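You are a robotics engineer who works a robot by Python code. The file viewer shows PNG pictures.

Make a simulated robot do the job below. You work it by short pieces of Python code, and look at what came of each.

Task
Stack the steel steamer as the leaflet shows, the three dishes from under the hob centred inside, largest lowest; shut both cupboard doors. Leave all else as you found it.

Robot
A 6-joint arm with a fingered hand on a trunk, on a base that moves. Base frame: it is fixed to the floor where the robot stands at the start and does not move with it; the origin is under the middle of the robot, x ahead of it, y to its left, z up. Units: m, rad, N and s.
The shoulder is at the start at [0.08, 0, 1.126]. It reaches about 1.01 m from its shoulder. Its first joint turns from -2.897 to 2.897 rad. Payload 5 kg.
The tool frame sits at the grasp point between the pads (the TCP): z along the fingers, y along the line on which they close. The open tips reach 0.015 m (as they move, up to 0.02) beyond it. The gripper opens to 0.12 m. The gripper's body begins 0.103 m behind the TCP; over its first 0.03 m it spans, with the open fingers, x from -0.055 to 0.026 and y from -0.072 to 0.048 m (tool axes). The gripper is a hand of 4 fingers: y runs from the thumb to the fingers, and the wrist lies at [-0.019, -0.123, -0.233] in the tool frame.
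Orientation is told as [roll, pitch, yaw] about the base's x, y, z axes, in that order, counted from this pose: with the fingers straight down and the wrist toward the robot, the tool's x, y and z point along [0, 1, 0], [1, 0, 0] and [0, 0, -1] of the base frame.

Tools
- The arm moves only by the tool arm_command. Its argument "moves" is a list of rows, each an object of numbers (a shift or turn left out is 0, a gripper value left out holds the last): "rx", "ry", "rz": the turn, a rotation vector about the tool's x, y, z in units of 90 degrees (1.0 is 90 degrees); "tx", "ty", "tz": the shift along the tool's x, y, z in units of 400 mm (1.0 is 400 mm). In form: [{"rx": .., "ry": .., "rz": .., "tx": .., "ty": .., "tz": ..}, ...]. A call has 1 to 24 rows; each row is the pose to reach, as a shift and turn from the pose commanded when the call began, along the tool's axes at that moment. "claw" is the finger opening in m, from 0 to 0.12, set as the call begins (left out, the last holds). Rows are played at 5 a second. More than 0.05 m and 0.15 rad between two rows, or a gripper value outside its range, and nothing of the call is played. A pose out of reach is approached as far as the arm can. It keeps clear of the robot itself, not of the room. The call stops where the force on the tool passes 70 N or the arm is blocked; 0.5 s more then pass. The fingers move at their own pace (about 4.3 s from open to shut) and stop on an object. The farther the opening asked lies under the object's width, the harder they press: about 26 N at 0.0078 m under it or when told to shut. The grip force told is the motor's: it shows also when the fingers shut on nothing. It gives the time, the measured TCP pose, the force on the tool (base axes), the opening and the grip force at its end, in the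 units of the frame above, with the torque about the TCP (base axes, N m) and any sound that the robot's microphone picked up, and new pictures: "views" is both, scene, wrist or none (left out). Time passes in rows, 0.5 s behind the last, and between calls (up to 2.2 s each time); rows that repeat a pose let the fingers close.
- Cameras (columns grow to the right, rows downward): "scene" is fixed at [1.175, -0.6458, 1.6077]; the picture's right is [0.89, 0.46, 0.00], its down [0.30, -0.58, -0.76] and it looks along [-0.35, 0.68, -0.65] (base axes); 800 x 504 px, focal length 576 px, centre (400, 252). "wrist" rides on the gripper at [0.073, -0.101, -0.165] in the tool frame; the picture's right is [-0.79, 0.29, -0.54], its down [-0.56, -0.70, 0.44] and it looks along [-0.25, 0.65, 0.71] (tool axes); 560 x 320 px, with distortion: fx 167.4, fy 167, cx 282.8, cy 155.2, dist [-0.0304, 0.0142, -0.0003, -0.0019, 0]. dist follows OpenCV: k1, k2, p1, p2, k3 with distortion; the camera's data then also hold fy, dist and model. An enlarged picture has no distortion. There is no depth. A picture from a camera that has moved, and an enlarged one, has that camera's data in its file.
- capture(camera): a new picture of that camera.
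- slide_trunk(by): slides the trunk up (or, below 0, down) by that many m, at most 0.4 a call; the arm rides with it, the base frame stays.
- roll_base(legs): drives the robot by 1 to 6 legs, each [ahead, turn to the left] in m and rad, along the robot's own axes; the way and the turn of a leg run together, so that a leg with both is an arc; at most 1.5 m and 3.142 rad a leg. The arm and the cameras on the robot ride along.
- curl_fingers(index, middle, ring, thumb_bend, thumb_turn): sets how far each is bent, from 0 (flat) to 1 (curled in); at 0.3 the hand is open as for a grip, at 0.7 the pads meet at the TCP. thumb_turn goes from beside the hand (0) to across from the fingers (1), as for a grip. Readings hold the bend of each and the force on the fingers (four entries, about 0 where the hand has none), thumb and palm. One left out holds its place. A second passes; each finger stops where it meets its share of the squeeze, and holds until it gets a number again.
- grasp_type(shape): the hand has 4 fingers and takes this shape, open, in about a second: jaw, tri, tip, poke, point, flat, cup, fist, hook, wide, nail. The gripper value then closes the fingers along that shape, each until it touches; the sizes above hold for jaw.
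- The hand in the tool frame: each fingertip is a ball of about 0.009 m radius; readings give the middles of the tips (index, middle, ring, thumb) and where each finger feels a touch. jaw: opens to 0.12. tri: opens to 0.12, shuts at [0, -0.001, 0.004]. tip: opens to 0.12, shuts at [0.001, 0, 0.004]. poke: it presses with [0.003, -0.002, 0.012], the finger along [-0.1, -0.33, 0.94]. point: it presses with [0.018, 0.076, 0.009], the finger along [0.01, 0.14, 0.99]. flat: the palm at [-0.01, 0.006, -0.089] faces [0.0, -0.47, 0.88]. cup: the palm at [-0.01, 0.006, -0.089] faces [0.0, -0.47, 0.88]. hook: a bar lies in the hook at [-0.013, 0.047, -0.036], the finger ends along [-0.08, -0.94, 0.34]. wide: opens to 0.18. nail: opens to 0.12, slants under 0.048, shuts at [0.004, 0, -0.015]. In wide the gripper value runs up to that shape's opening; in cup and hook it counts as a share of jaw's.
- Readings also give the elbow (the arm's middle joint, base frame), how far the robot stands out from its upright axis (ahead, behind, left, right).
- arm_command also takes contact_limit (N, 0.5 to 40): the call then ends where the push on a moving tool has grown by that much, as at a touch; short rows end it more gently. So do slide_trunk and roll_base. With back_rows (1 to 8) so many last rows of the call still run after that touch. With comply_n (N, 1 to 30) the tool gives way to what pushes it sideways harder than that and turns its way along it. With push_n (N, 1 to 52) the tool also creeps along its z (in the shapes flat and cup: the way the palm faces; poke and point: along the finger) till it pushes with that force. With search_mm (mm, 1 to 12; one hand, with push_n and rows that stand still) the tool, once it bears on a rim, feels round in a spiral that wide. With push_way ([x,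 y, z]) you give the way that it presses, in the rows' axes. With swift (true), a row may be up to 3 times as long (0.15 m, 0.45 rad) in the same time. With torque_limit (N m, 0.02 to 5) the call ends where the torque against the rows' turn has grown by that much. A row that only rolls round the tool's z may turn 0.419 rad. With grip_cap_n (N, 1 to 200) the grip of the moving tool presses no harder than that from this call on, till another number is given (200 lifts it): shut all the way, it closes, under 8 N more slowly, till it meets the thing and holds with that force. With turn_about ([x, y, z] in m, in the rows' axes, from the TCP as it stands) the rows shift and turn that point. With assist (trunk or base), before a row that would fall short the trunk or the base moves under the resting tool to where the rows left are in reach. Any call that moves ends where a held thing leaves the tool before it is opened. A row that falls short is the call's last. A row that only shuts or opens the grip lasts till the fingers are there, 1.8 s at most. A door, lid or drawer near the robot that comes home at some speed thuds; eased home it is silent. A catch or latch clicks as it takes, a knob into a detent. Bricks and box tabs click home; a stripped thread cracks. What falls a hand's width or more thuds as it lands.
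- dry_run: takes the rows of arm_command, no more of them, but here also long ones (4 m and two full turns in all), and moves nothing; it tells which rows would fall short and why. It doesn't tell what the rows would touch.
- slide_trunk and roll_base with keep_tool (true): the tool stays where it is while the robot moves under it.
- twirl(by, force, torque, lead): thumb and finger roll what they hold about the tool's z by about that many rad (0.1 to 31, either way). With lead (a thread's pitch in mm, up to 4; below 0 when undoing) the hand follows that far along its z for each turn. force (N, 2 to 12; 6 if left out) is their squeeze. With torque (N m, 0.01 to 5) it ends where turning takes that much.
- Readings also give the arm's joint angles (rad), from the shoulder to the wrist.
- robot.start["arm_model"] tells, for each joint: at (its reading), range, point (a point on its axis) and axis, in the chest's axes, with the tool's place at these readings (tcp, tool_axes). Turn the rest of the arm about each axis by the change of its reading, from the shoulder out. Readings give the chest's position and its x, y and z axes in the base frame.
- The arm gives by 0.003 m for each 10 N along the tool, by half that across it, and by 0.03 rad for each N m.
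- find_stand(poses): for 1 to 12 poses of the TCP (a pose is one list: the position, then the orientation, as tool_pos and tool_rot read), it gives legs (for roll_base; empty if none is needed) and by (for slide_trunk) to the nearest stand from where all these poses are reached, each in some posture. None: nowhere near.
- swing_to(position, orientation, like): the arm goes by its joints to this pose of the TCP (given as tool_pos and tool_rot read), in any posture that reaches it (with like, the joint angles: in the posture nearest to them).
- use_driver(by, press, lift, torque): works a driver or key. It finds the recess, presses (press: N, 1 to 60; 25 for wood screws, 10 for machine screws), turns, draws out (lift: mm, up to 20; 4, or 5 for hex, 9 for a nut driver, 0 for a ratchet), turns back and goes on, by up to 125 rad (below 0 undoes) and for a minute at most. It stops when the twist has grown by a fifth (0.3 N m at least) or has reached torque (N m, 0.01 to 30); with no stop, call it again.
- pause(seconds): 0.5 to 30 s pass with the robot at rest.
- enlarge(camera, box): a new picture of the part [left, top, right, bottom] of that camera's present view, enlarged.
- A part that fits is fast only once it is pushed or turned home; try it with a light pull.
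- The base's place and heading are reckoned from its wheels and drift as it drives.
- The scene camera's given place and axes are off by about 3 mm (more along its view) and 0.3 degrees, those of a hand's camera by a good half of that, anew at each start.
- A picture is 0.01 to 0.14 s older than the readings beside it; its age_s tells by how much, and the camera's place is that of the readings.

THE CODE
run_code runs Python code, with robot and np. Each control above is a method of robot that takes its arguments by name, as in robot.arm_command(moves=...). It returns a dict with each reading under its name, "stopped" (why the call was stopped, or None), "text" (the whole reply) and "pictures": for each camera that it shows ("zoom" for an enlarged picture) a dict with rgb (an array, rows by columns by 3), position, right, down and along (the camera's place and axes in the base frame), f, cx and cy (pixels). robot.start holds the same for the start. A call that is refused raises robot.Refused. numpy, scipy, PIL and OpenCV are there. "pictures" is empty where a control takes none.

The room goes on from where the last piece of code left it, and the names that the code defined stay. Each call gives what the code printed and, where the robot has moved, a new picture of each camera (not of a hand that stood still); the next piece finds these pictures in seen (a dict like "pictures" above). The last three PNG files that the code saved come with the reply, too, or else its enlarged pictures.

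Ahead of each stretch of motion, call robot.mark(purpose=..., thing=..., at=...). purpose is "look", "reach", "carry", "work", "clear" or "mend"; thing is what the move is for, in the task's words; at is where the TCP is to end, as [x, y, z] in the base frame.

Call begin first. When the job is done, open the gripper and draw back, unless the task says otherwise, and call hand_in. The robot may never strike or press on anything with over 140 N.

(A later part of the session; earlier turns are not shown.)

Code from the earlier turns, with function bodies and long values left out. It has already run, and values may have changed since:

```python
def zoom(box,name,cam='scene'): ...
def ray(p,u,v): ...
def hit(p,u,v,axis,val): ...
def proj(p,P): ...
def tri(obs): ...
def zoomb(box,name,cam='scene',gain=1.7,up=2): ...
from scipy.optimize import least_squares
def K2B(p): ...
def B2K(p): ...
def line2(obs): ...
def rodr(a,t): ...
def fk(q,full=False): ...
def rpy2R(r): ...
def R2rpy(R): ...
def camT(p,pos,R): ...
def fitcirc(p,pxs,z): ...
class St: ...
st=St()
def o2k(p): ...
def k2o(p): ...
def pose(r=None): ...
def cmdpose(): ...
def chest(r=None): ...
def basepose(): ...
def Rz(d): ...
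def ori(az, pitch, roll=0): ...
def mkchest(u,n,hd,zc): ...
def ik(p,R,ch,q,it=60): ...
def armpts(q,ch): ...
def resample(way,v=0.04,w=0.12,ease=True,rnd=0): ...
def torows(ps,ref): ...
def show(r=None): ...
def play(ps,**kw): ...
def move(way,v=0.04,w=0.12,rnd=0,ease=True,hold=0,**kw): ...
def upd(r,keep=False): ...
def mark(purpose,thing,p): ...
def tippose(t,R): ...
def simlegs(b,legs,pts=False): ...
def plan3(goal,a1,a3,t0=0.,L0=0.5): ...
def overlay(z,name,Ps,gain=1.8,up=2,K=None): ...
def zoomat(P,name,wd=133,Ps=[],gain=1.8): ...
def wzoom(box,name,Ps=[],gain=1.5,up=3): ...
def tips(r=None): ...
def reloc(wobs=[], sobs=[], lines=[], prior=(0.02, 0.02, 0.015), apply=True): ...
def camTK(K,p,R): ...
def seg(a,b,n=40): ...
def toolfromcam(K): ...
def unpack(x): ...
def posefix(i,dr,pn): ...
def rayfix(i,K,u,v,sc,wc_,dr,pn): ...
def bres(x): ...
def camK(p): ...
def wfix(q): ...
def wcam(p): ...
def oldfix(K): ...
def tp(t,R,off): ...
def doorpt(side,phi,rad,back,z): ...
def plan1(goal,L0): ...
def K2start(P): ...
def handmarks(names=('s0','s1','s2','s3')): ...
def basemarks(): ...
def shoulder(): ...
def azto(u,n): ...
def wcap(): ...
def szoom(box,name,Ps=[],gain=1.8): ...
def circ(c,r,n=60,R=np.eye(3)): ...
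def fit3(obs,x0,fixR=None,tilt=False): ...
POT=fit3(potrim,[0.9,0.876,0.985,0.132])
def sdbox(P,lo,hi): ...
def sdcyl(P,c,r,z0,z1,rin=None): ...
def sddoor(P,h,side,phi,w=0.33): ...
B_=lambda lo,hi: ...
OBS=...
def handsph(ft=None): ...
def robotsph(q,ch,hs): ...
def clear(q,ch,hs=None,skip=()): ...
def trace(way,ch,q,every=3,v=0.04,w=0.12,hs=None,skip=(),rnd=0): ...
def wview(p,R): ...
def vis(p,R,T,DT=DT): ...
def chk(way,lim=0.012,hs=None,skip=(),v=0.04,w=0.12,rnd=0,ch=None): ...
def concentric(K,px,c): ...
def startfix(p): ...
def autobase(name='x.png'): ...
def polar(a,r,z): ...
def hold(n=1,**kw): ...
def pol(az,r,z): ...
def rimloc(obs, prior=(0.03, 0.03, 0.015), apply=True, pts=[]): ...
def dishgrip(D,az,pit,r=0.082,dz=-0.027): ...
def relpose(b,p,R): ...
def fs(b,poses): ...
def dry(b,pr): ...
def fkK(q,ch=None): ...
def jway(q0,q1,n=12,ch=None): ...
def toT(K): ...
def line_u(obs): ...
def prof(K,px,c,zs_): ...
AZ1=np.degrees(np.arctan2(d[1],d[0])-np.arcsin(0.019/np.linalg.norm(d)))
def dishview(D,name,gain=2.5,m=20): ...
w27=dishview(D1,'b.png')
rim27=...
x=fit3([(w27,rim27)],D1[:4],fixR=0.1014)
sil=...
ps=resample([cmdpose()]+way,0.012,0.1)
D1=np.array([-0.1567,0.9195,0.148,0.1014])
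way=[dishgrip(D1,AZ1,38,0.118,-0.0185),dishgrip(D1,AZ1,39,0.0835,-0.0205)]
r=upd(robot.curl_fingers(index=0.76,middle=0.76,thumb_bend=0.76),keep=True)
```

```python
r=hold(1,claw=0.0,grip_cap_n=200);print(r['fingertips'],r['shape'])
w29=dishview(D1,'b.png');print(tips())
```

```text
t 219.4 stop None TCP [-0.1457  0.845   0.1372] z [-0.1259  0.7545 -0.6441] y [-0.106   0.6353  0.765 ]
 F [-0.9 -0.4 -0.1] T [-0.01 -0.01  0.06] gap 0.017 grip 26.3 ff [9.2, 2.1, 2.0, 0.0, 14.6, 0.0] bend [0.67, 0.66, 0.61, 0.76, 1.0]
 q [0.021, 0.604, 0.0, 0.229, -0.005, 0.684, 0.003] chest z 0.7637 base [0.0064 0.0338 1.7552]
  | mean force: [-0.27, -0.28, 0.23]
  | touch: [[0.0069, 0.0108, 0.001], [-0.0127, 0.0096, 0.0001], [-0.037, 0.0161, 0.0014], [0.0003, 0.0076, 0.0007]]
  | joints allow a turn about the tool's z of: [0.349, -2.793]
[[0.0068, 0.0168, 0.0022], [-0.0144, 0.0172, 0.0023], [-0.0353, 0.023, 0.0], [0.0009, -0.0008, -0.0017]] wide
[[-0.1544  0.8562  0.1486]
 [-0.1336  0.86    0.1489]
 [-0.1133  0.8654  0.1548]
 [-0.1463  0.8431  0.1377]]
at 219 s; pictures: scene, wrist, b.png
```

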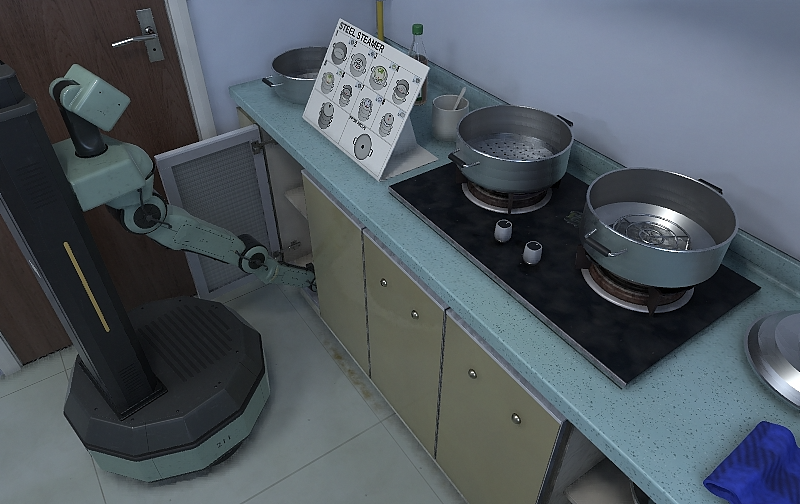

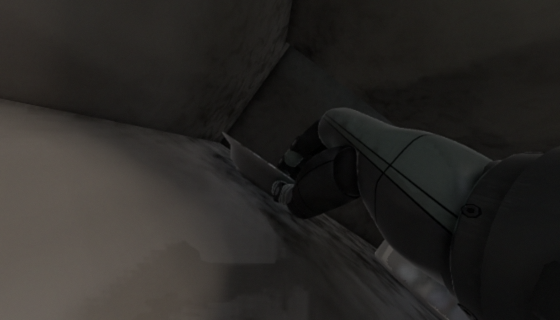

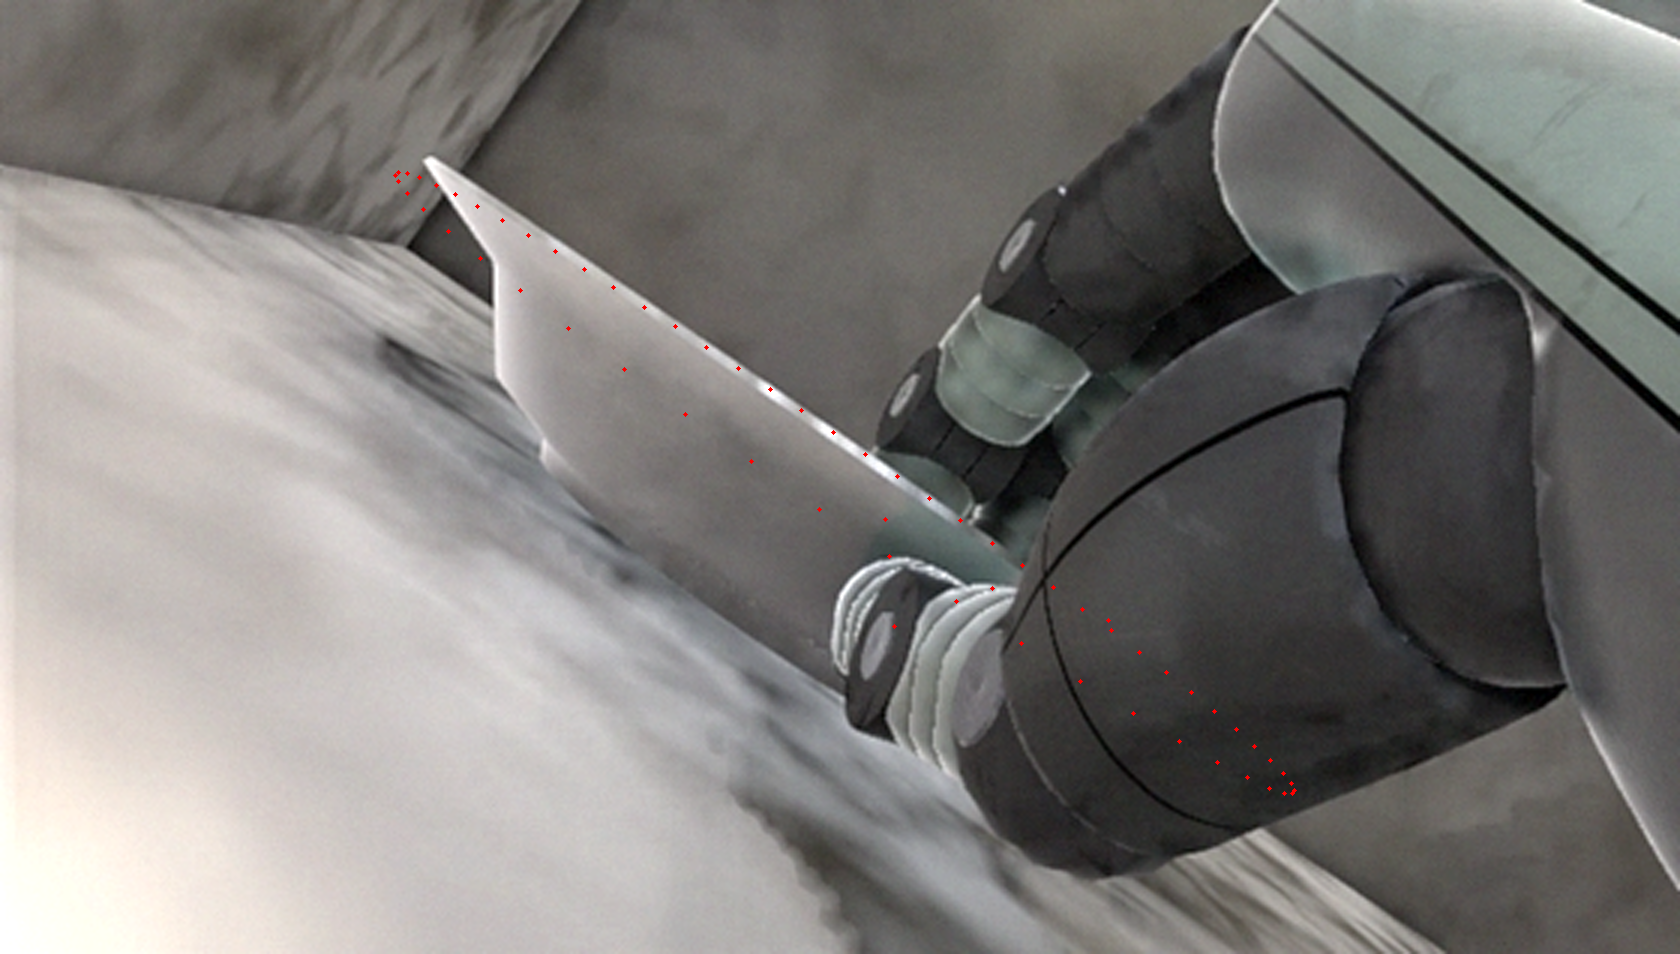

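```python
mark('carry','largest dish',np.r_[POT[0]-0.04,POT[1]-0.06,0.98])
p,R=cmdpose();r=move([(p+[0,0,0.03],R)],v=0.008);print(r['fingertips'])
w30=dishview(D1+[0,0,0.035,0],'b.png');print(tips())
```

```text
t 221.7 stop None TCP [-0.1452  0.8461  0.1699] z [-0.1247  0.7567 -0.6418] y [-0.1044  0.6332  0.7669]
 F [-0.  -0.1 -3.2] T [-0.15 -0.03  0.02] gap 0.0122 grip 25.9 ff [15.4, 4.3, 1.2, 0.0, 21.5, 0.0] bend [0.65, 0.65, 0.62, 0.74, 1.0]
 q [0.021, 0.412, 0.0, 0.714, -0.007, 0.393, 0.007] chest z 0.7633 base [0.0064 0.0338 1.7552]
  | touch: [[0.0078, 0.0133, 0.0005], [-0.0129, 0.0106, -0.0002], [-0.0366, 0.0154, 0.0001], [0.0007, 0.0071, 0.0026]]
  | joints allow a turn about the tool's z of: [2.618, -2.618]
[[0.0072, 0.0184, 0.0037], [-0.0144, 0.0166, 0.0026], [-0.0358, 0.0211, -0.0004], [0.001, 0.0011, -0.0007]]
[[-0.1547  0.8594  0.1816]
 [-0.133   0.8609  0.181 ]
 [-0.112   0.865   0.1863]
 [-0.1462  0.8461  0.1712]]
at 222 s; pictures: scene, wrist, b.png
```

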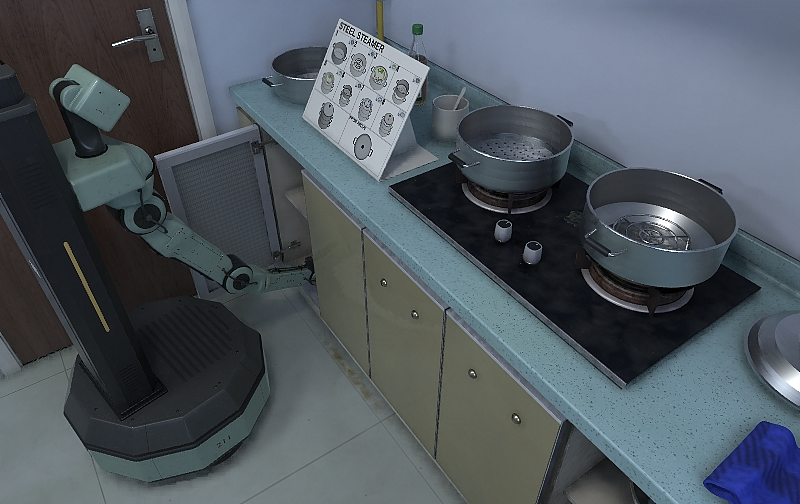

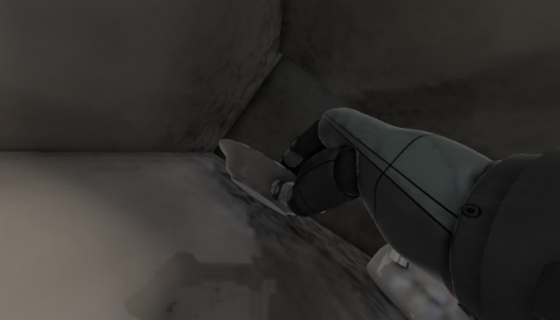

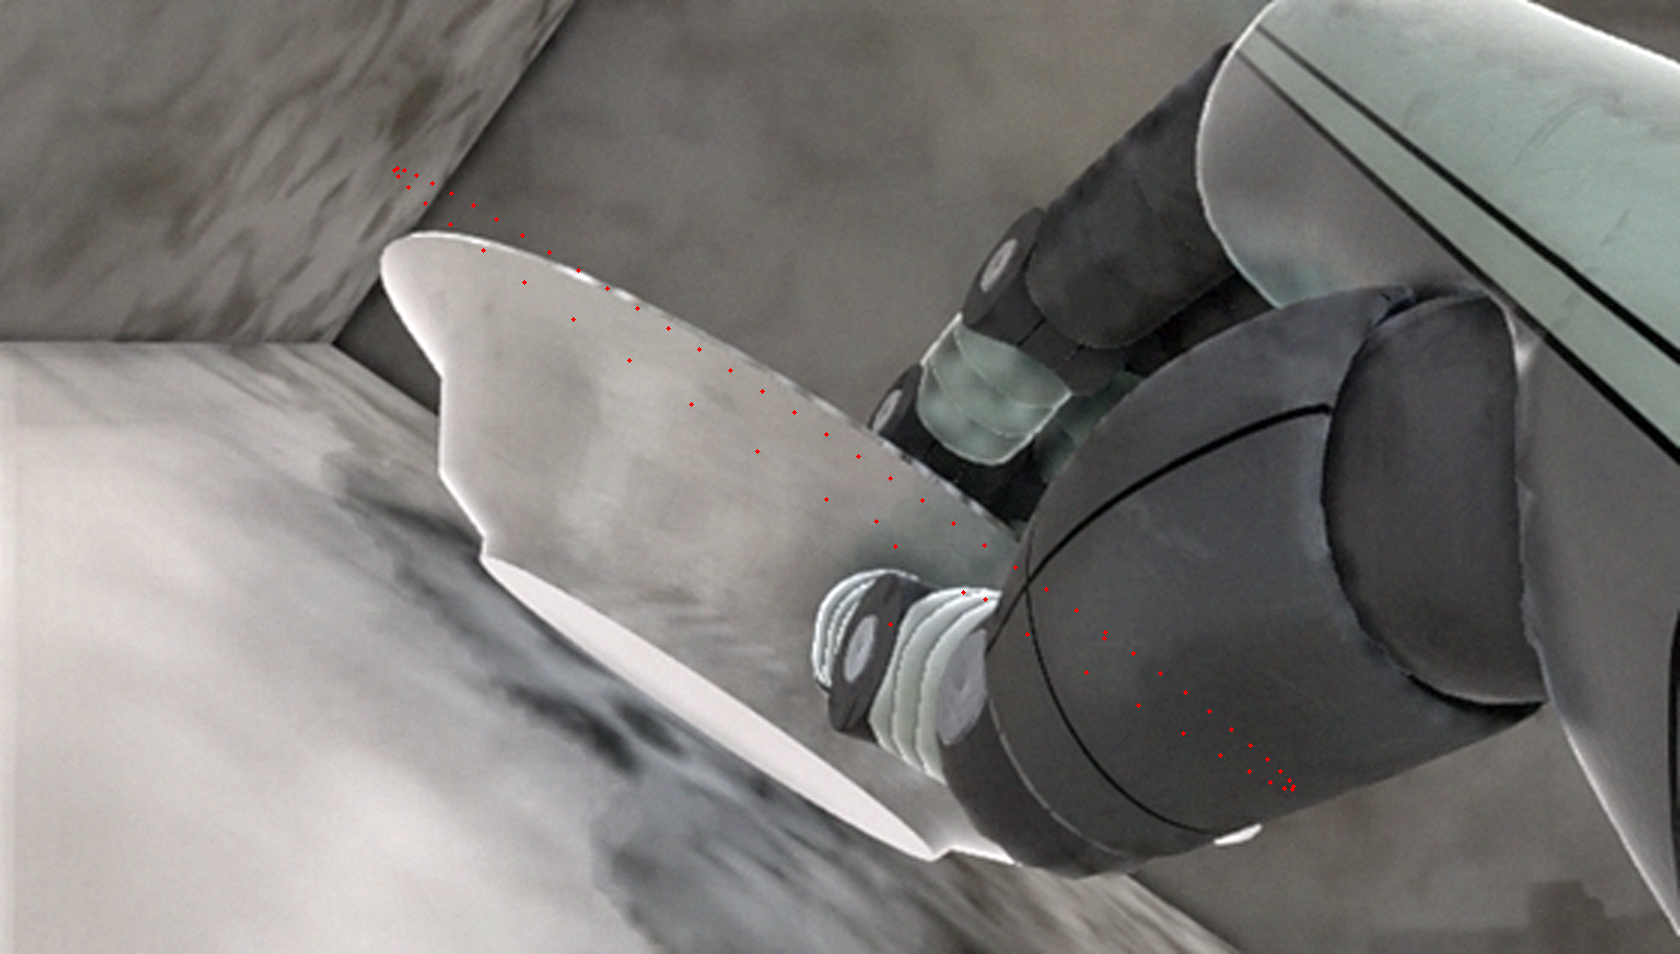

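```python
def fitrev(obs,x0,pr=True):
    # obs: (K,pixels,R,h): circles on a common axis; x = centre of rim, slope of the axis
    t=np.linspace(0,2*np.pi,361)
    def res(x):
        n=np.array([x[3],x[4],1.]);n/=np.linalg.norm(n);a=np.cross(n,[0,1,0]);a/=np.linalg.norm(a);b=np.cross(n,a);e=[]
        for K,px,Rr,h in obs:
            C=x[:3]+h*n+Rr*(np.outer(np.cos(t),a)+np.outer(np.sin(t),b));U=proj(K,C);sc_=np.linalg.norm(x[:3]-K['position'])/K['f'];A=U[:-1];D=U[1:]-A
            for w in px:
                tt=np.clip(((w-A)*D).sum(1)/(D*D).sum(1),0,1);dd=np.linalg.norm(A+tt[:,None]*D-w,axis=1);i=dd.argmin()
                e.append(dd[i]*sc_*np.sign(D[i,0]*(w-A[i])[1]-D[i,1]*(w-A[i])[0])/0.0005)
        return np.array(e)
    s=least_squares(res,np.array(x0,float),x_scale=[.01,.01,.01,.1,.1]);x=s.x;n=np.array([x[3],x[4],1.]);n/=np.linalg.norm(n)
    sd=np.sqrt(np.diag(np.linalg.inv(s.jac.T@s.jac)))
    if pr: print('centre',x[:3],'tilt',round(np.degrees(np.arccos(n[2])),1),'toward',round(np.degrees(np.arctan2(n[1],n[0]))),'rms mm',round(float(np.sqrt(np.mean(s.fun**2))*0.5),2),'sd',sd)
    return x[:3],n
def indish(P,c,n):
    d=np.atleast_2d(P)-c;h=d@n;return np.c_[np.linalg.norm(d-np.outer(h,n),axis=1),h]
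rp=np.array([(381,265),(395,241),(430,232),(490,240),(580,272),(700,333),(820,400),(930,470),(1010,530),(1258,830),(1230,843)])/3
fp=np.array([(483,562),(495,556),(540,577),(620,625),(700,678),(780,733),(860,792),(932,855),(900,850),(820,806),(720,742),(620,674),(540,612)])/3
c,n=fitrev([(w30,rp,0.1014,0.001),(w30,fp,0.0535,-0.034)],[-0.157,0.925,0.165,-0.05,0.3])
print(indish(tips(),c,n),'lowest',c[2]-0.034*n[2]-0.0535*np.hypot(*n[:2]))
```

```text
centre [-0.1525  0.9272  0.1605] tilt 18.1 toward 86 rms mm 0.37 sd [0.0002 0.0007 0.0002 0.0025 0.0027]
[[ 0.0711 -0.001 ]
 [ 0.0721 -0.0007]
 [ 0.0784  0.0061]
 [ 0.0807 -0.0149]] lowest 0.11154685514203677
at 222 s; pictures: none, as the robot has not moved
```

```python
p,R=cmdpose();r=move([(p+[0,0,0.025],R)],v=0.008,hold=1);print(r['fingertips'])
w31=dishview(D1+[0,0,0.05,0],'b.png');print(tips())
```

```text
t 223.0 stop None TCP [-0.1441  0.8461  0.1915] z [-0.1235  0.7523 -0.6471] y [-0.104   0.6387  0.7624]
 F [ 0.  -0.4 -4. ] T [-0.25 -0.02 -0.01] gap 0.0122 grip 25.9 ff [17.7, 5.7, 1.5, 0.1, 26.0, 0.0] bend [0.65, 0.65, 0.62, 0.74, 1.0]
 q [0.023, 0.361, 0.0, 0.88, -0.012, 0.271, 0.012] chest z 0.7633 base [0.0064 0.0338 1.7552]
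  | touch: [[0.0084, 0.0143, -0.0005], [-0.0141, 0.0126, -0.001], [-0.037, 0.0137, -0.0003], [-0.0008, 0.0043, 0.0047]]
  | joints allow a turn about the tool's z of: [0.0, 0.0]
[[0.0072, 0.0184, 0.0037], [-0.0144, 0.0166, 0.0026], [-0.0358, 0.0211, -0.0004], [0.001, 0.0011, -0.0007]]
[[-0.1536  0.8595  0.2031]
 [-0.132   0.861   0.2025]
 [-0.111   0.8651  0.2078]
 [-0.1452  0.8461  0.1928]]
at 223 s; pictures: scene, wrist, b.png
```

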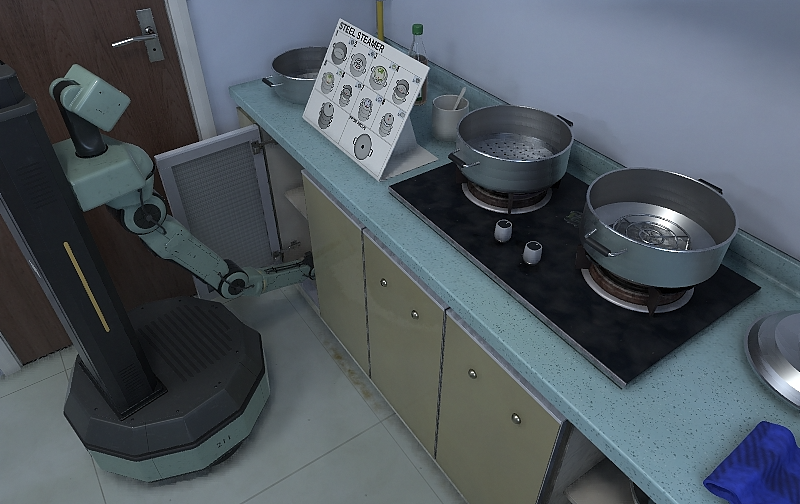

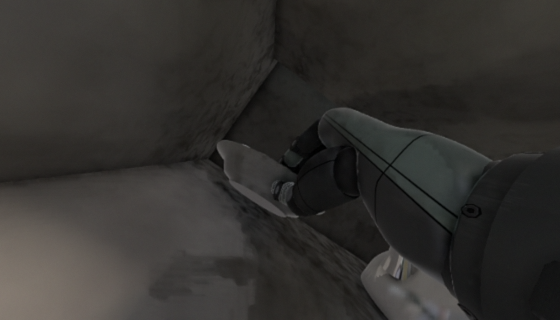

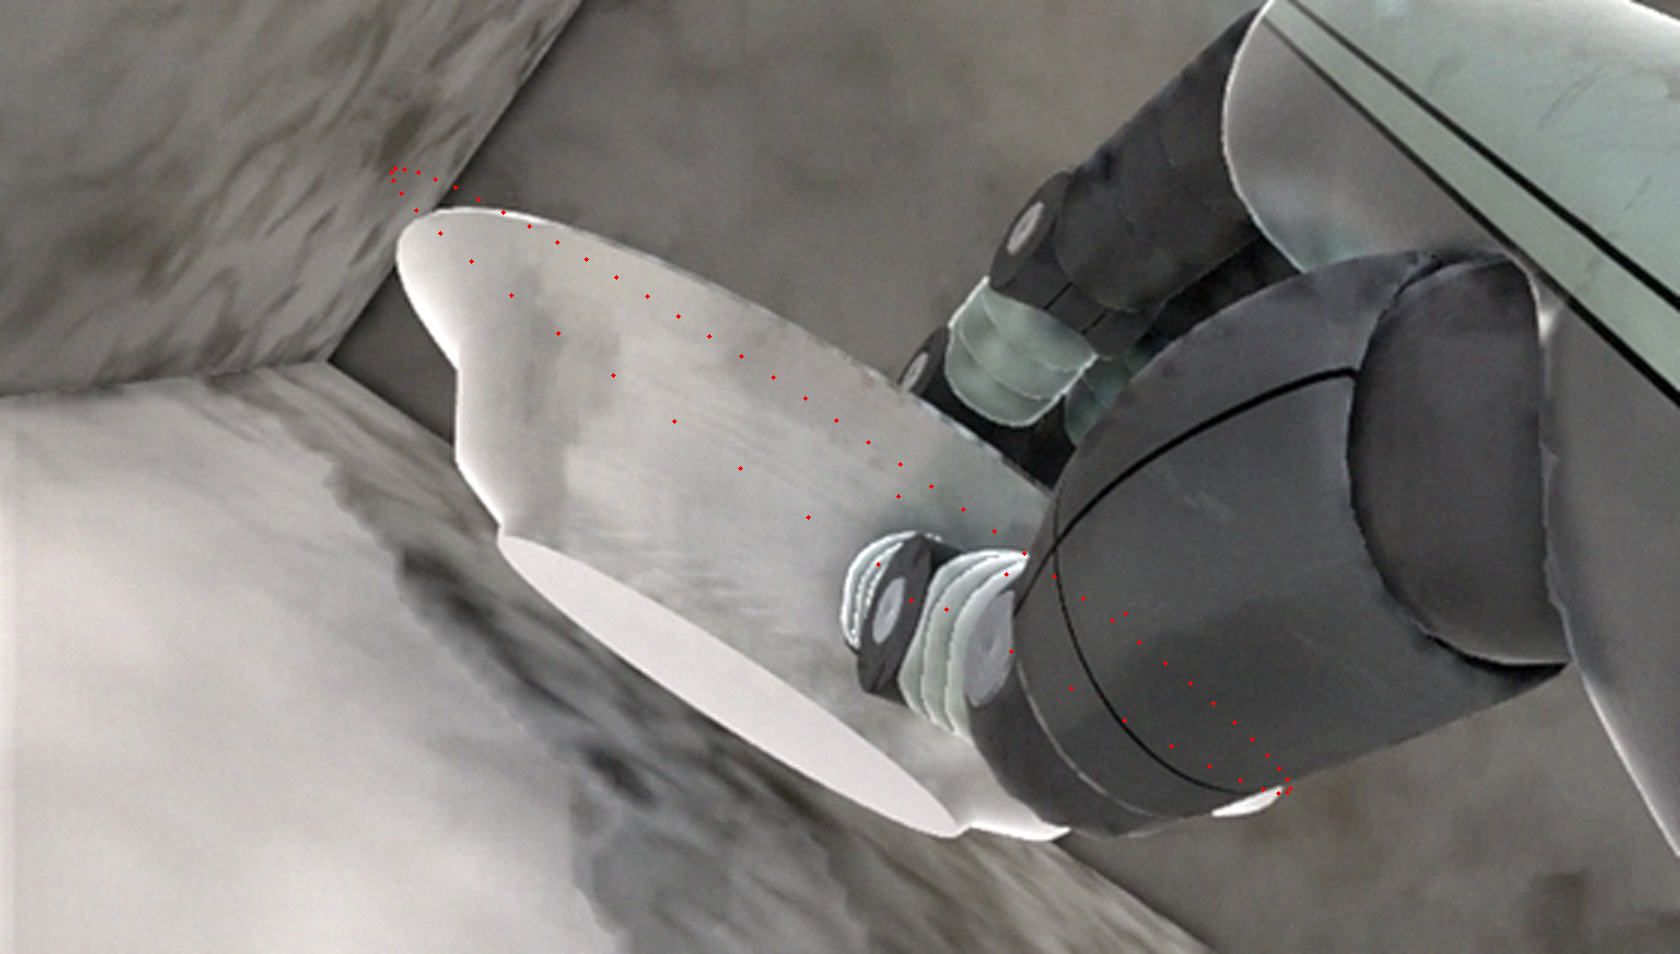

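```python
rp=np.array([(397,255),(410,225),(450,208),(520,212),(600,236),(700,279),(800,332),(900,388),(1000,452),(1045,484),(1280,795),(1245,812),(1220,815)])/3
fp=np.array([(500,545),(520,536),(580,557),(660,601),(740,650),(820,705),(900,770),(955,825),(940,835),(880,815),(800,772),(700,710),(600,638),(530,582)])/3
c,n=fitrev([(w31,rp,0.1014,0.001),(w31,fp,0.0535,-0.034)],[-0.157,0.925,0.18,-0.05,0.3])
print(indish(tips(),c,n),'lowest',c[2]-0.034*n[2]-0.0535*np.hypot(*n[:2]))
p,R=pose();cT,nT=R.T@(c-p),R.T@n;print(cT,nT)
```

```text
centre [-0.1517  0.9281  0.1795] tilt 21.8 toward 88 rms mm 0.51 sd [0.0002 0.0006 0.0002 0.0023 0.0028]
[[ 0.0725 -0.0035]
 [ 0.0735 -0.0033]
 [ 0.0801  0.0034]
 [ 0.0813 -0.018 ]] lowest 0.1281198341305962
[-0.0058  0.044   0.0703] [-0.069   0.9437 -0.3236]
at 223 s; pictures: none, as the robot has not moved
```

```python
def dishsph(cT,nT,Rr=0.1014,Rf=0.0535,h=0.034):
    a=np.cross(nT,[1,0,0]);a/=np.linalg.norm(a);b=np.cross(nT,a);t=np.linspace(0,2*np.pi,25)[:-1];E=np.outer(np.cos(t),a)+np.outer(np.sin(t),b)
    return np.c_[np.r_[cT+Rr*E,cT-h*nT+Rf*E[::2]],np.full(36,0.002)]
hsL=np.r_[handsph(),dishsph(cT,nT)]
def drivechk(legs,q,zc,hs,b=None,every=8,skip=('plinth',)):
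    b=basepose() if b is None else b;mn=(9,)
    for i,g in enumerate(simlegs(b,legs,True)):
        ch=mkchest(g[0],g[1],np.degrees(g[2]),zc);o=robotsph(np.array(q),ch,hs)
        ds=sorted((round(float((f(o[:,:3])-o[:,3]).min()),3),k) for k,f in OBS.items() if k not in skip)
        if every and i%every==every-1: print(np.round(g,3),np.round(fkK(q,ch)[0],3),ds[:3])
        mn=min(mn,ds[0])
    print('min',mn);return g
legs=[[-0.36,np.radians(5.0)]]
g=drivechk(legs,st.r['joint angles'],0.84,hsL,every=5)
```

```text
[ 0.015 -0.01   1.766] [-0.148  0.8    0.269] [(0.035, 'doorD'), (0.045, 'sideL'), (0.05, 'shelf')]
[ 0.024 -0.055  1.777] [-0.148  0.754  0.269] [(0.044, 'sideL'), (0.045, 'doorD'), (0.05, 'shelf')]
[ 0.033 -0.099  1.788] [-0.148  0.708  0.269] [(0.044, 'sideL'), (0.05, 'shelf'), (0.069, 'pan')]
[ 0.043 -0.142  1.799] [-0.147  0.662  0.269] [(0.044, 'sideL'), (0.05, 'shelf'), (0.073, 'pan')]
[ 0.054 -0.186  1.81 ] [-0.145  0.616  0.269] [(0.045, 'sideL'), (0.059, 'shelf'), (0.084, 'doorE')]
[ 0.065 -0.23   1.821] [-0.143  0.57   0.269] [(0.046, 'sideL'), (0.068, 'doorE'), (0.084, 'shelf')]
[ 0.076 -0.273  1.832] [-0.14   0.524  0.269] [(0.047, 'doorE'), (0.048, 'sideL'), (0.075, 'doorD')]
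[ 0.088 -0.317  1.842] [-0.137  0.478  0.269] [(0.038, 'doorE'), (0.05, 'sideL'), (0.068, 'doorD')]
min (0.035, 'doorD')
at 223 s; pictures: none, as the robot has not moved
```

```python
r=upd(robot.slide_trunk(by=0.07))
assert r['finger forces'][4]>12
r=upd(robot.roll_base(legs=[[-0.36,float(np.radians(4.7))]]))
def heldview(name,cT,nT,Rr=0.1014,Rf=0.0535,h=0.034,gain=2.0,box=[195,115,350,235],extra=[]):
    p,R=pose();S_=dishsph(cT,nT,Rr,Rf,h)[:,:3]@R.T+p
    return wzoom(box,name,np.r_[S_,np.reshape(extra,(-1,3))],gain=gain)
w32=heldview('b.png',cT,nT)
```

```text
t 224.4 stop None TCP [-0.1458  0.8474  0.2634] z [-0.1248  0.7541 -0.6448] y [-0.1036  0.6364  0.7643]
 F [ 0.2 -1.6 -4.3] T [-0.29 -0.06 -0.01] gap 0.0112 grip 25.8 ff [17.1, 6.3, 1.4, 0.0, 25.7, 0.1] bend [0.64, 0.65, 0.62, 0.74, 1.0]
 q [0.021, 0.363, 0.0, 0.876, -0.01, 0.279, 0.01] chest z 0.8329 base [0.0064 0.0338 1.7552]
  | touch: [[0.0076, 0.0141, 0.0011], [-0.0144, 0.0132, 0.0001], [-0.0356, 0.0153, -0.0002], [0.0001, 0.0066, 0.0048]]
t 227.0 stop None TCP [-0.1326  0.486   0.2624] z [-0.1874  0.741  -0.6448] y [-0.1573  0.6254  0.7643]
 F [ 1.1 -0.6 -3.5] T [-0.3  -0.08  0.  ] gap 0.0112 grip 25.6 ff [17.5, 6.8, 1.5, 0.0, 26.3, 0.1] bend [0.64, 0.65, 0.61, 0.74, 1.0]
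 q [0.021, 0.361, 0.0, 0.881, -0.009, 0.276, 0.01] chest z 0.8314 base [ 0.0869 -0.3112  1.8332]
  | touch: [[0.0074, 0.0134, 0.0], [-0.0142, 0.0119, 0.0001], [-0.0362, 0.0155, -0.0001], [-0.0013, 0.0043, 0.0048]]
at 227 s; pictures: scene, wrist, b.png
```

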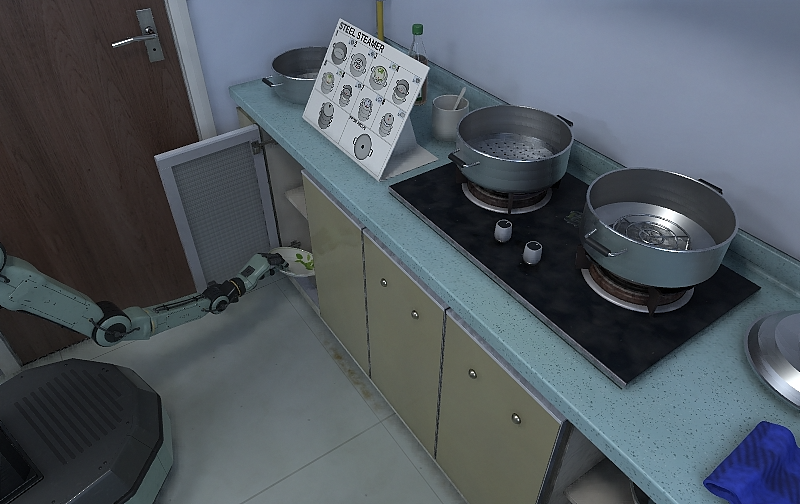

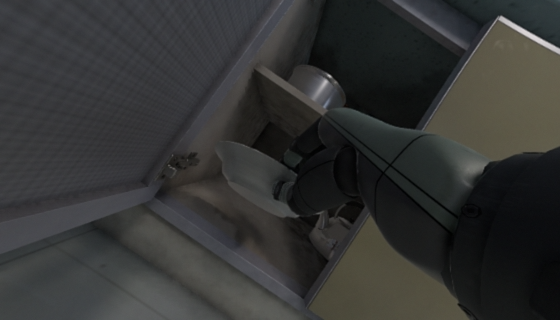

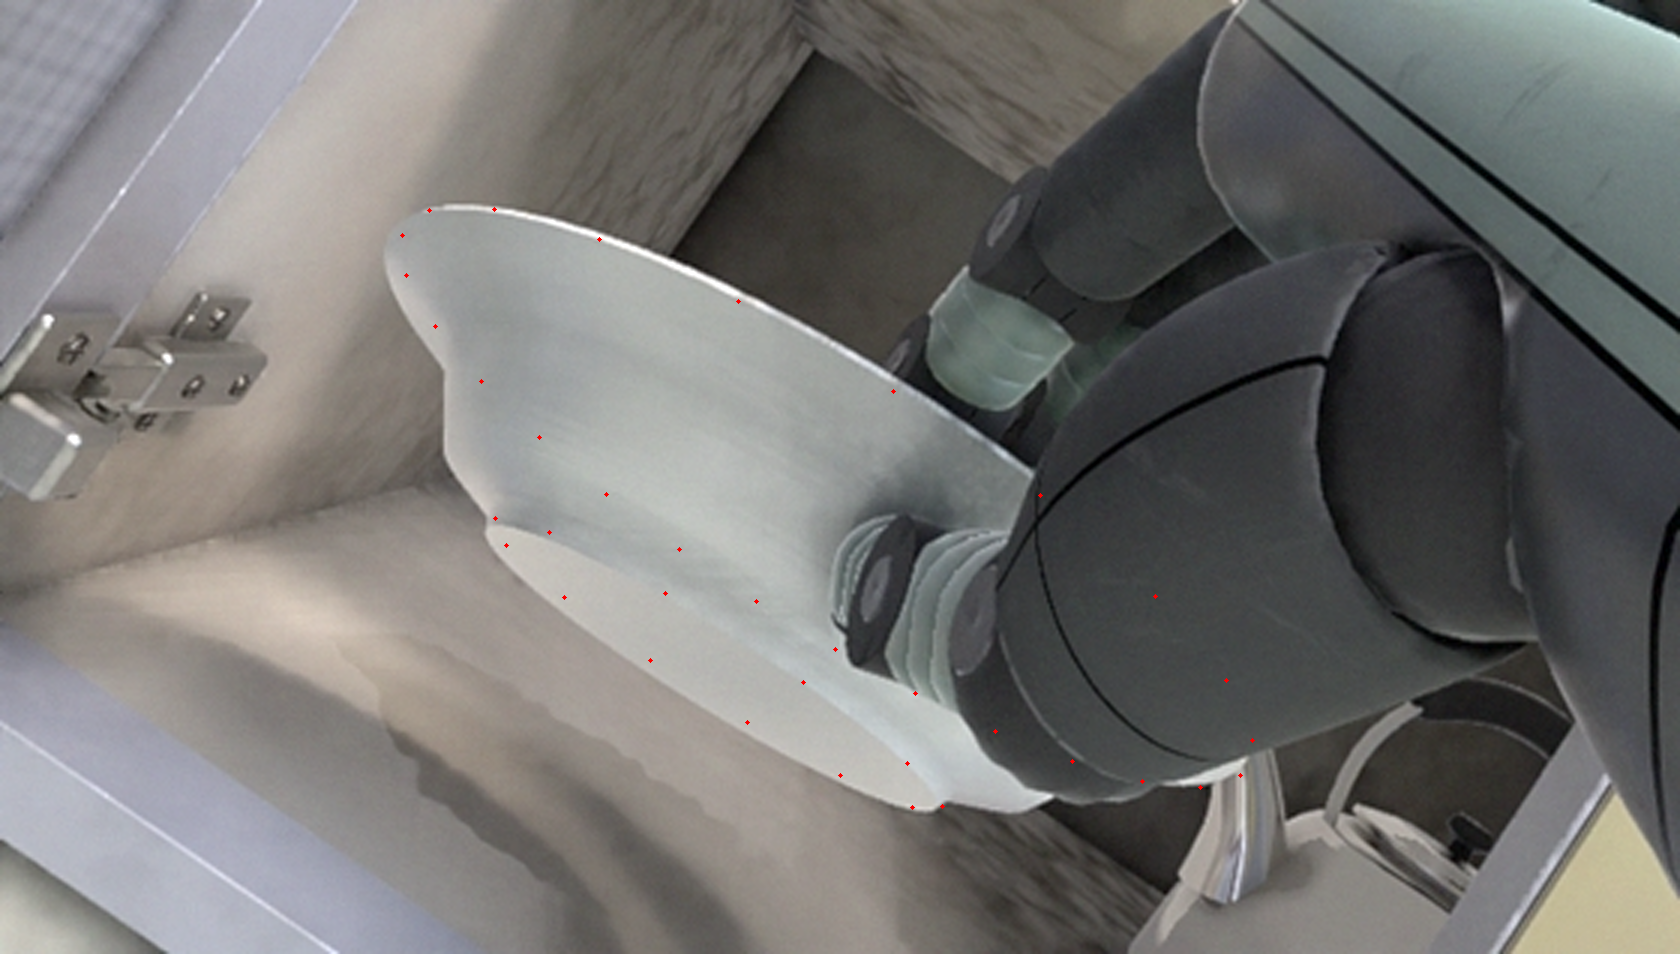

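```python
sh=shoulder();p,R=cmdpose();az=np.degrees(np.arctan2(R[1,2],R[0,2]));print(az,sh)
e=np.array([np.cos(np.radians(az)),np.sin(np.radians(az)),0]);r0=(p-sh)@e;print(r0)
inpl=lambda r_,z_,pit:(np.r_[(p+(r_-r0)*e)[:2],z_],ori(az,pit))
way=[inpl(0.64,0.32,43),inpl(0.565,0.45,46),inpl(0.56,0.70,46)]
q=trace([cmdpose()]+way,chest(),st.r['joint angles'],2,v=0.035,hs=hsL,rnd=1.5)
print(robot.dry_run(moves=torows(resample([cmdpose()]+way,0.035,rnd=1.5),cmdpose()))['text'])
def arcline(goal,a1):
    b=basepose();s=least_squares(lambda v:simlegs(b,[[a1,v[0]],[v[1],0]])[:2]-goal,[-1.0,0.5]);return [[a1,float(s.x[0])],[float(s.x[1]),0.]]
legs=arcline([0.59,0.12],0.24);print(legs)
g=drivechk(legs,q,1.2314,hsL)
```

```text
104.19060326581128 [ 0.0672 -0.2343  0.8313]
0.7472948532611886
0 [-0.133  0.486  0.262] q [ 0.02  0.36  0.88 -0.01  0.27  0.01] e 0.0 wr [-0.05  0.24  0.32] (0.044, 'doorE', 44)
2 [-0.121  0.441  0.288] q [ 0.02  0.19  1.23 -0.06  0.07  0.06] e 0.0 wr [-0.04  0.2   0.35] (0.052, 'doorE', 43)
4 [-0.108  0.389  0.325] q [ 0.02  0.03  1.56  0.05 -0.12 -0.05] e 0.0 wr [-0.03  0.15  0.39] (0.061, 'doorE', 43)
6 [-0.098  0.351  0.376] q [ 0.02 -0.06  1.83  0.02 -0.32 -0.02] e 0.0 wr [-0.02  0.11  0.45] (0.068, 'doorE', 43)
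8 [-0.091  0.322  0.434] q [ 0.02 -0.1   2.06  0.01 -0.54 -0.01] e 0.0 wr [-0.01  0.08  0.51] (0.074, 'doorE', 43)
10 [-0.088  0.309  0.497] q [ 0.03 -0.07  2.23  0.01 -0.75 -0.01] e 0.0 wr [-0.01  0.07  0.58] (0.076, 'doorE', 43)
12 [-0.087  0.307  0.564] q [ 0.03  0.03  2.35  0.01 -0.97 -0.01] e 0.0 wr [-0.01  0.07  0.65] (0.076, 'doorE', 43)
14 [-0.087  0.306  0.63 ] q [ 0.03  0.17  2.45  0.01 -1.21 -0.  ] e 0.0 wr [-0.01  0.07  0.71] (0.077, 'doorE', 43)
16 [-0.087  0.305  0.688] q [ 0.03  0.33  2.5   0.01 -1.42 -0.  ] e 0.0 wr [-0.01  0.07  0.77] (0.077, 'doorE', 43)
17 [-0.087  0.304  0.7  ] q [ 0.03  0.37  2.51  0.01 -1.46 -0.  ] e 0.0 wr [-0.01  0.07  0.78] (0.077, 'doorE', 43)
  min clearance (0.044, 'doorE', 44, 0)
every row is in reach
fingertips at the last pose, as now bent (base frame): [[0.105, 0.319, 0.709], [0.125, 0.313, 0.709], [0.147, 0.308, 0.714], [0.107, 0.303, 0.7]]
[[0.24, -1.3339577452244944], [0.4731917929264792, 0.0]]
[ 0.081 -0.264  1.566] [0.077 0.377 1.101] [(0.19, 'leaflet'), (0.231, 'top'), (0.277, 'fascia')]
[ 0.087 -0.216  1.3  ] [0.252 0.402 1.101] [(0.172, 'leaflet'), (0.228, 'top'), (0.234, 'hob')]
[ 0.106 -0.172  1.033] [0.428 0.381 1.101] [(0.212, 't1'), (0.234, 'top'), (0.244, 'hob')]
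[ 0.136 -0.135  0.766] [0.593 0.314 1.101] [(0.255, 'top'), (0.291, 'hob'), (0.306, 't1')]
[ 0.175 -0.107  0.499] [0.733 0.206 1.101] [(0.325, 'top'), (0.385, 'hob'), (0.392, 'fascia')]
[ 0.258 -0.061  0.499] [0.816 0.251 1.101] [(0.298, 'top'), (0.35, 'hob'), (0.364, 'fascia')]
[ 0.341 -0.016  0.499] [0.9   0.297 1.101] [(0.274, 'top'), (0.318, 'hob'), (0.326, 'pot')]
[0.424 0.029 0.499] [0.983 0.342 1.101] [(0.257, 'top'), (0.291, 'hob'), (0.302, 'pot')]
[0.507 0.075 0.499] [1.066 0.387 1.101] [(0.244, 'top'), (0.284, 'hob'), (0.296, 'pot')]
[0.59  0.12  0.499] [1.149 0.433 1.101] [(0.233, 'top'), (0.234, 'column'), (0.271, 'mid')]
min (0.172, 'leaflet')
at 227 s; pictures: scene, wrist
```

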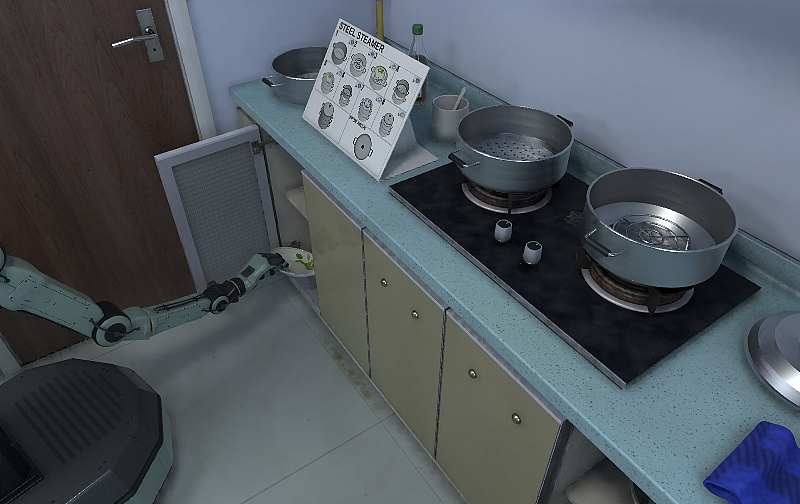

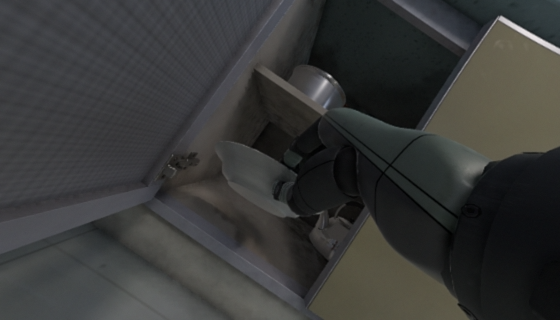

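```python
way=[inpl(0.64,0.32,43),inpl(0.575,0.45,46),inpl(0.58,0.70,46)]
chk(way,hs=hsL,lim=0.02)
r=move(way,v=0.035,rnd=1.5)
assert r['finger forces'][4]>12 and not r['stopped']
r=upd(robot.slide_trunk(by=0.4))
w32=heldview('b.png',cT,nT,gain=1.4)
```

```text
t 231.3 stop None TCP [-0.0904  0.3232  0.7008] z [-0.1682  0.6748 -0.7186] y [-0.1739  0.6973  0.6954]
 F [-0.6  0.2 -2.9] T [-0.24 -0.03  0.03] gap 0.0122 grip 25.7 ff [18.1, 7.6, 0.9, 0.1, 26.6, 0.0] bend [0.65, 0.65, 0.61, 0.74, 1.0]
 q [0.026, 0.387, 0.0, 2.45, 0.009, -1.422, -0.002] chest z 0.8314 base [ 0.0869 -0.3109  1.8312]
  | touch: [[0.0064, 0.0131, -0.0003], [-0.0139, 0.0114, -0.0005], [-0.0371, 0.0152, 0.0002], [0.0003, 0.0045, 0.0038]]
  | joints allow a turn about the tool's z of: [1.396, -1.396]
t 237.3 stop None TCP [-0.0911  0.3237  1.0997] z [-0.1696  0.6744 -0.7186] y [-0.1753  0.6969  0.6954]
 F [-0.5 -0.2 -4.4] T [-0.25 -0.04 -0.02] gap 0.0126 grip 26.0 ff [17.7, 7.2, 0.8, 0.1, 25.8, 0.0] bend [0.65, 0.65, 0.61, 0.74, 1.0]
 q [0.026, 0.386, 0.0, 2.45, 0.009, -1.421, -0.002] chest z 1.2323 base [ 0.0869 -0.3109  1.8312]
  | touch: [[0.008, 0.013, 0.0], [-0.014, 0.0126, -0.0013], [-0.0368, 0.0154, 0.0007], [0.0002, 0.0052, 0.0041]]
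at 237 s; pictures: scene, wrist, b.png
```

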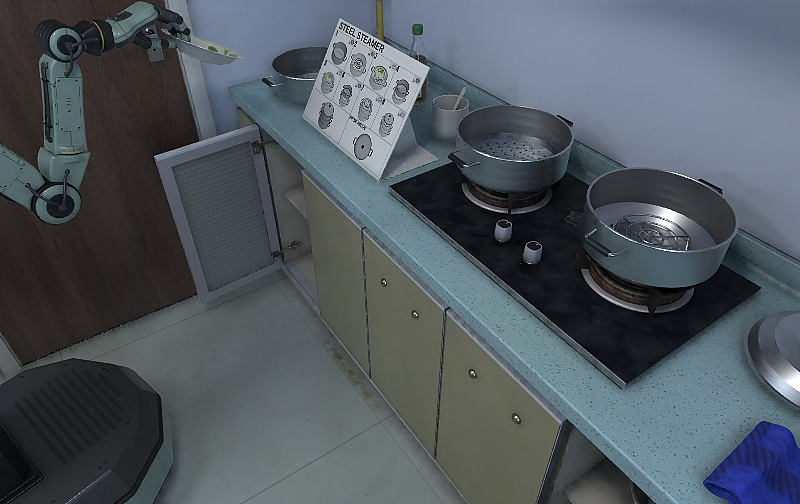

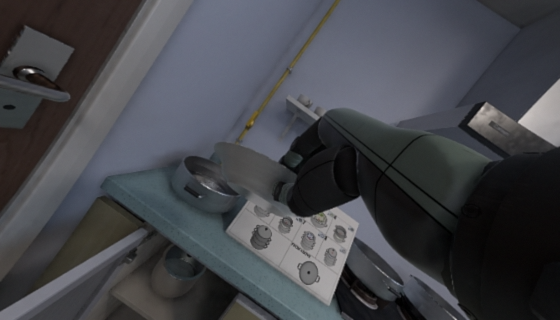

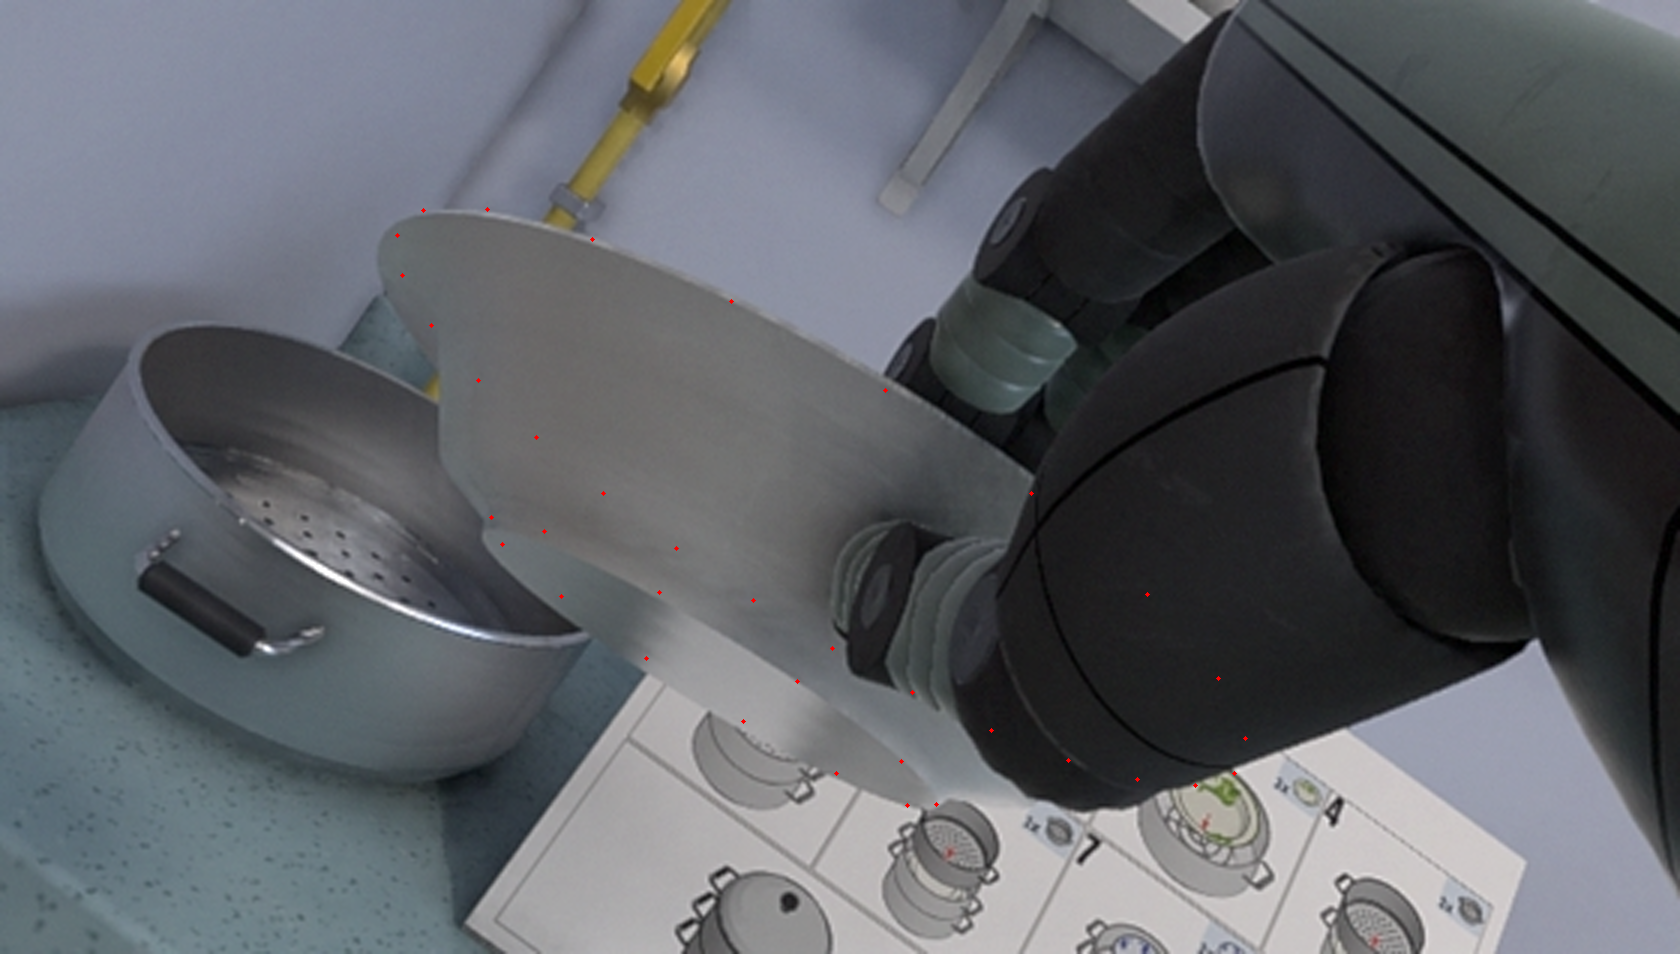

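```python
hm=handmarks();zs=zoomat(pose()[0],'a.png',150,np.r_[tips(),hm],2.0)
so=autobase('c.png');print(len(so))
if len(so)>=4: fx=reloc([],so,prior=(0.02,0.02,0.02))
wT2=fx(w32)
legs=arcline([0.59,0.115],0.24);print(legs)
g=drivechk(legs,st.r['joint angles'],1.2323,hsL,every=0)
r=upd(robot.roll_base(legs=legs))
w32=heldview('b.png',cT,nT,gain=1.4)
```

```text
base marks [ 0.002  -0.0034  0.0069] [0.   0.22 0.25 0.25 0.26 0.28 0.24 0.22 0.21 0.  ]
8
reloc [-0.0024 -0.0047  0.0068] sd [0.0016 0.0008 0.0028] res [ 0.   0.  -0.   0.   0.  -0.   0.  -0.  -0.   0.  -0.  -0.  -0.  -0.
  0.  -0.  -0.   0.  -0.  -0.   0.  -0.   0.   0.  -0.1 -0.2  0.3]
[[0.24, -1.3405402214455877], [0.4710437666419891, 0.0]]
min (0.159, 'leaflet')
t 244.2 stop None TCP [1.1789 0.4171 1.0998] z [ 0.6212  0.3158 -0.7172] y [0.6408 0.3222 0.6969]
 F [ 0.3  0.1 -4.4] T [-0.14  0.21  0.04] gap 0.0125 grip 26.2 ff [17.7, 7.3, 0.6, 0.0, 26.3, 0.1] bend [0.65, 0.65, 0.61, 0.74, 1.0]
 q [0.028, 0.386, 0.0, 2.45, 0.01, -1.421, -0.002] chest z 1.233 base [0.5996 0.1029 0.484 ]
  | touch: [[0.007, 0.0132, -0.0007], [-0.0145, 0.0117, -0.0006], [-0.037, 0.0144, 0.0014], [0.0, 0.0045, 0.0044]]
at 244 s; pictures: scene, wrist, a.png, c.png, b.png
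```

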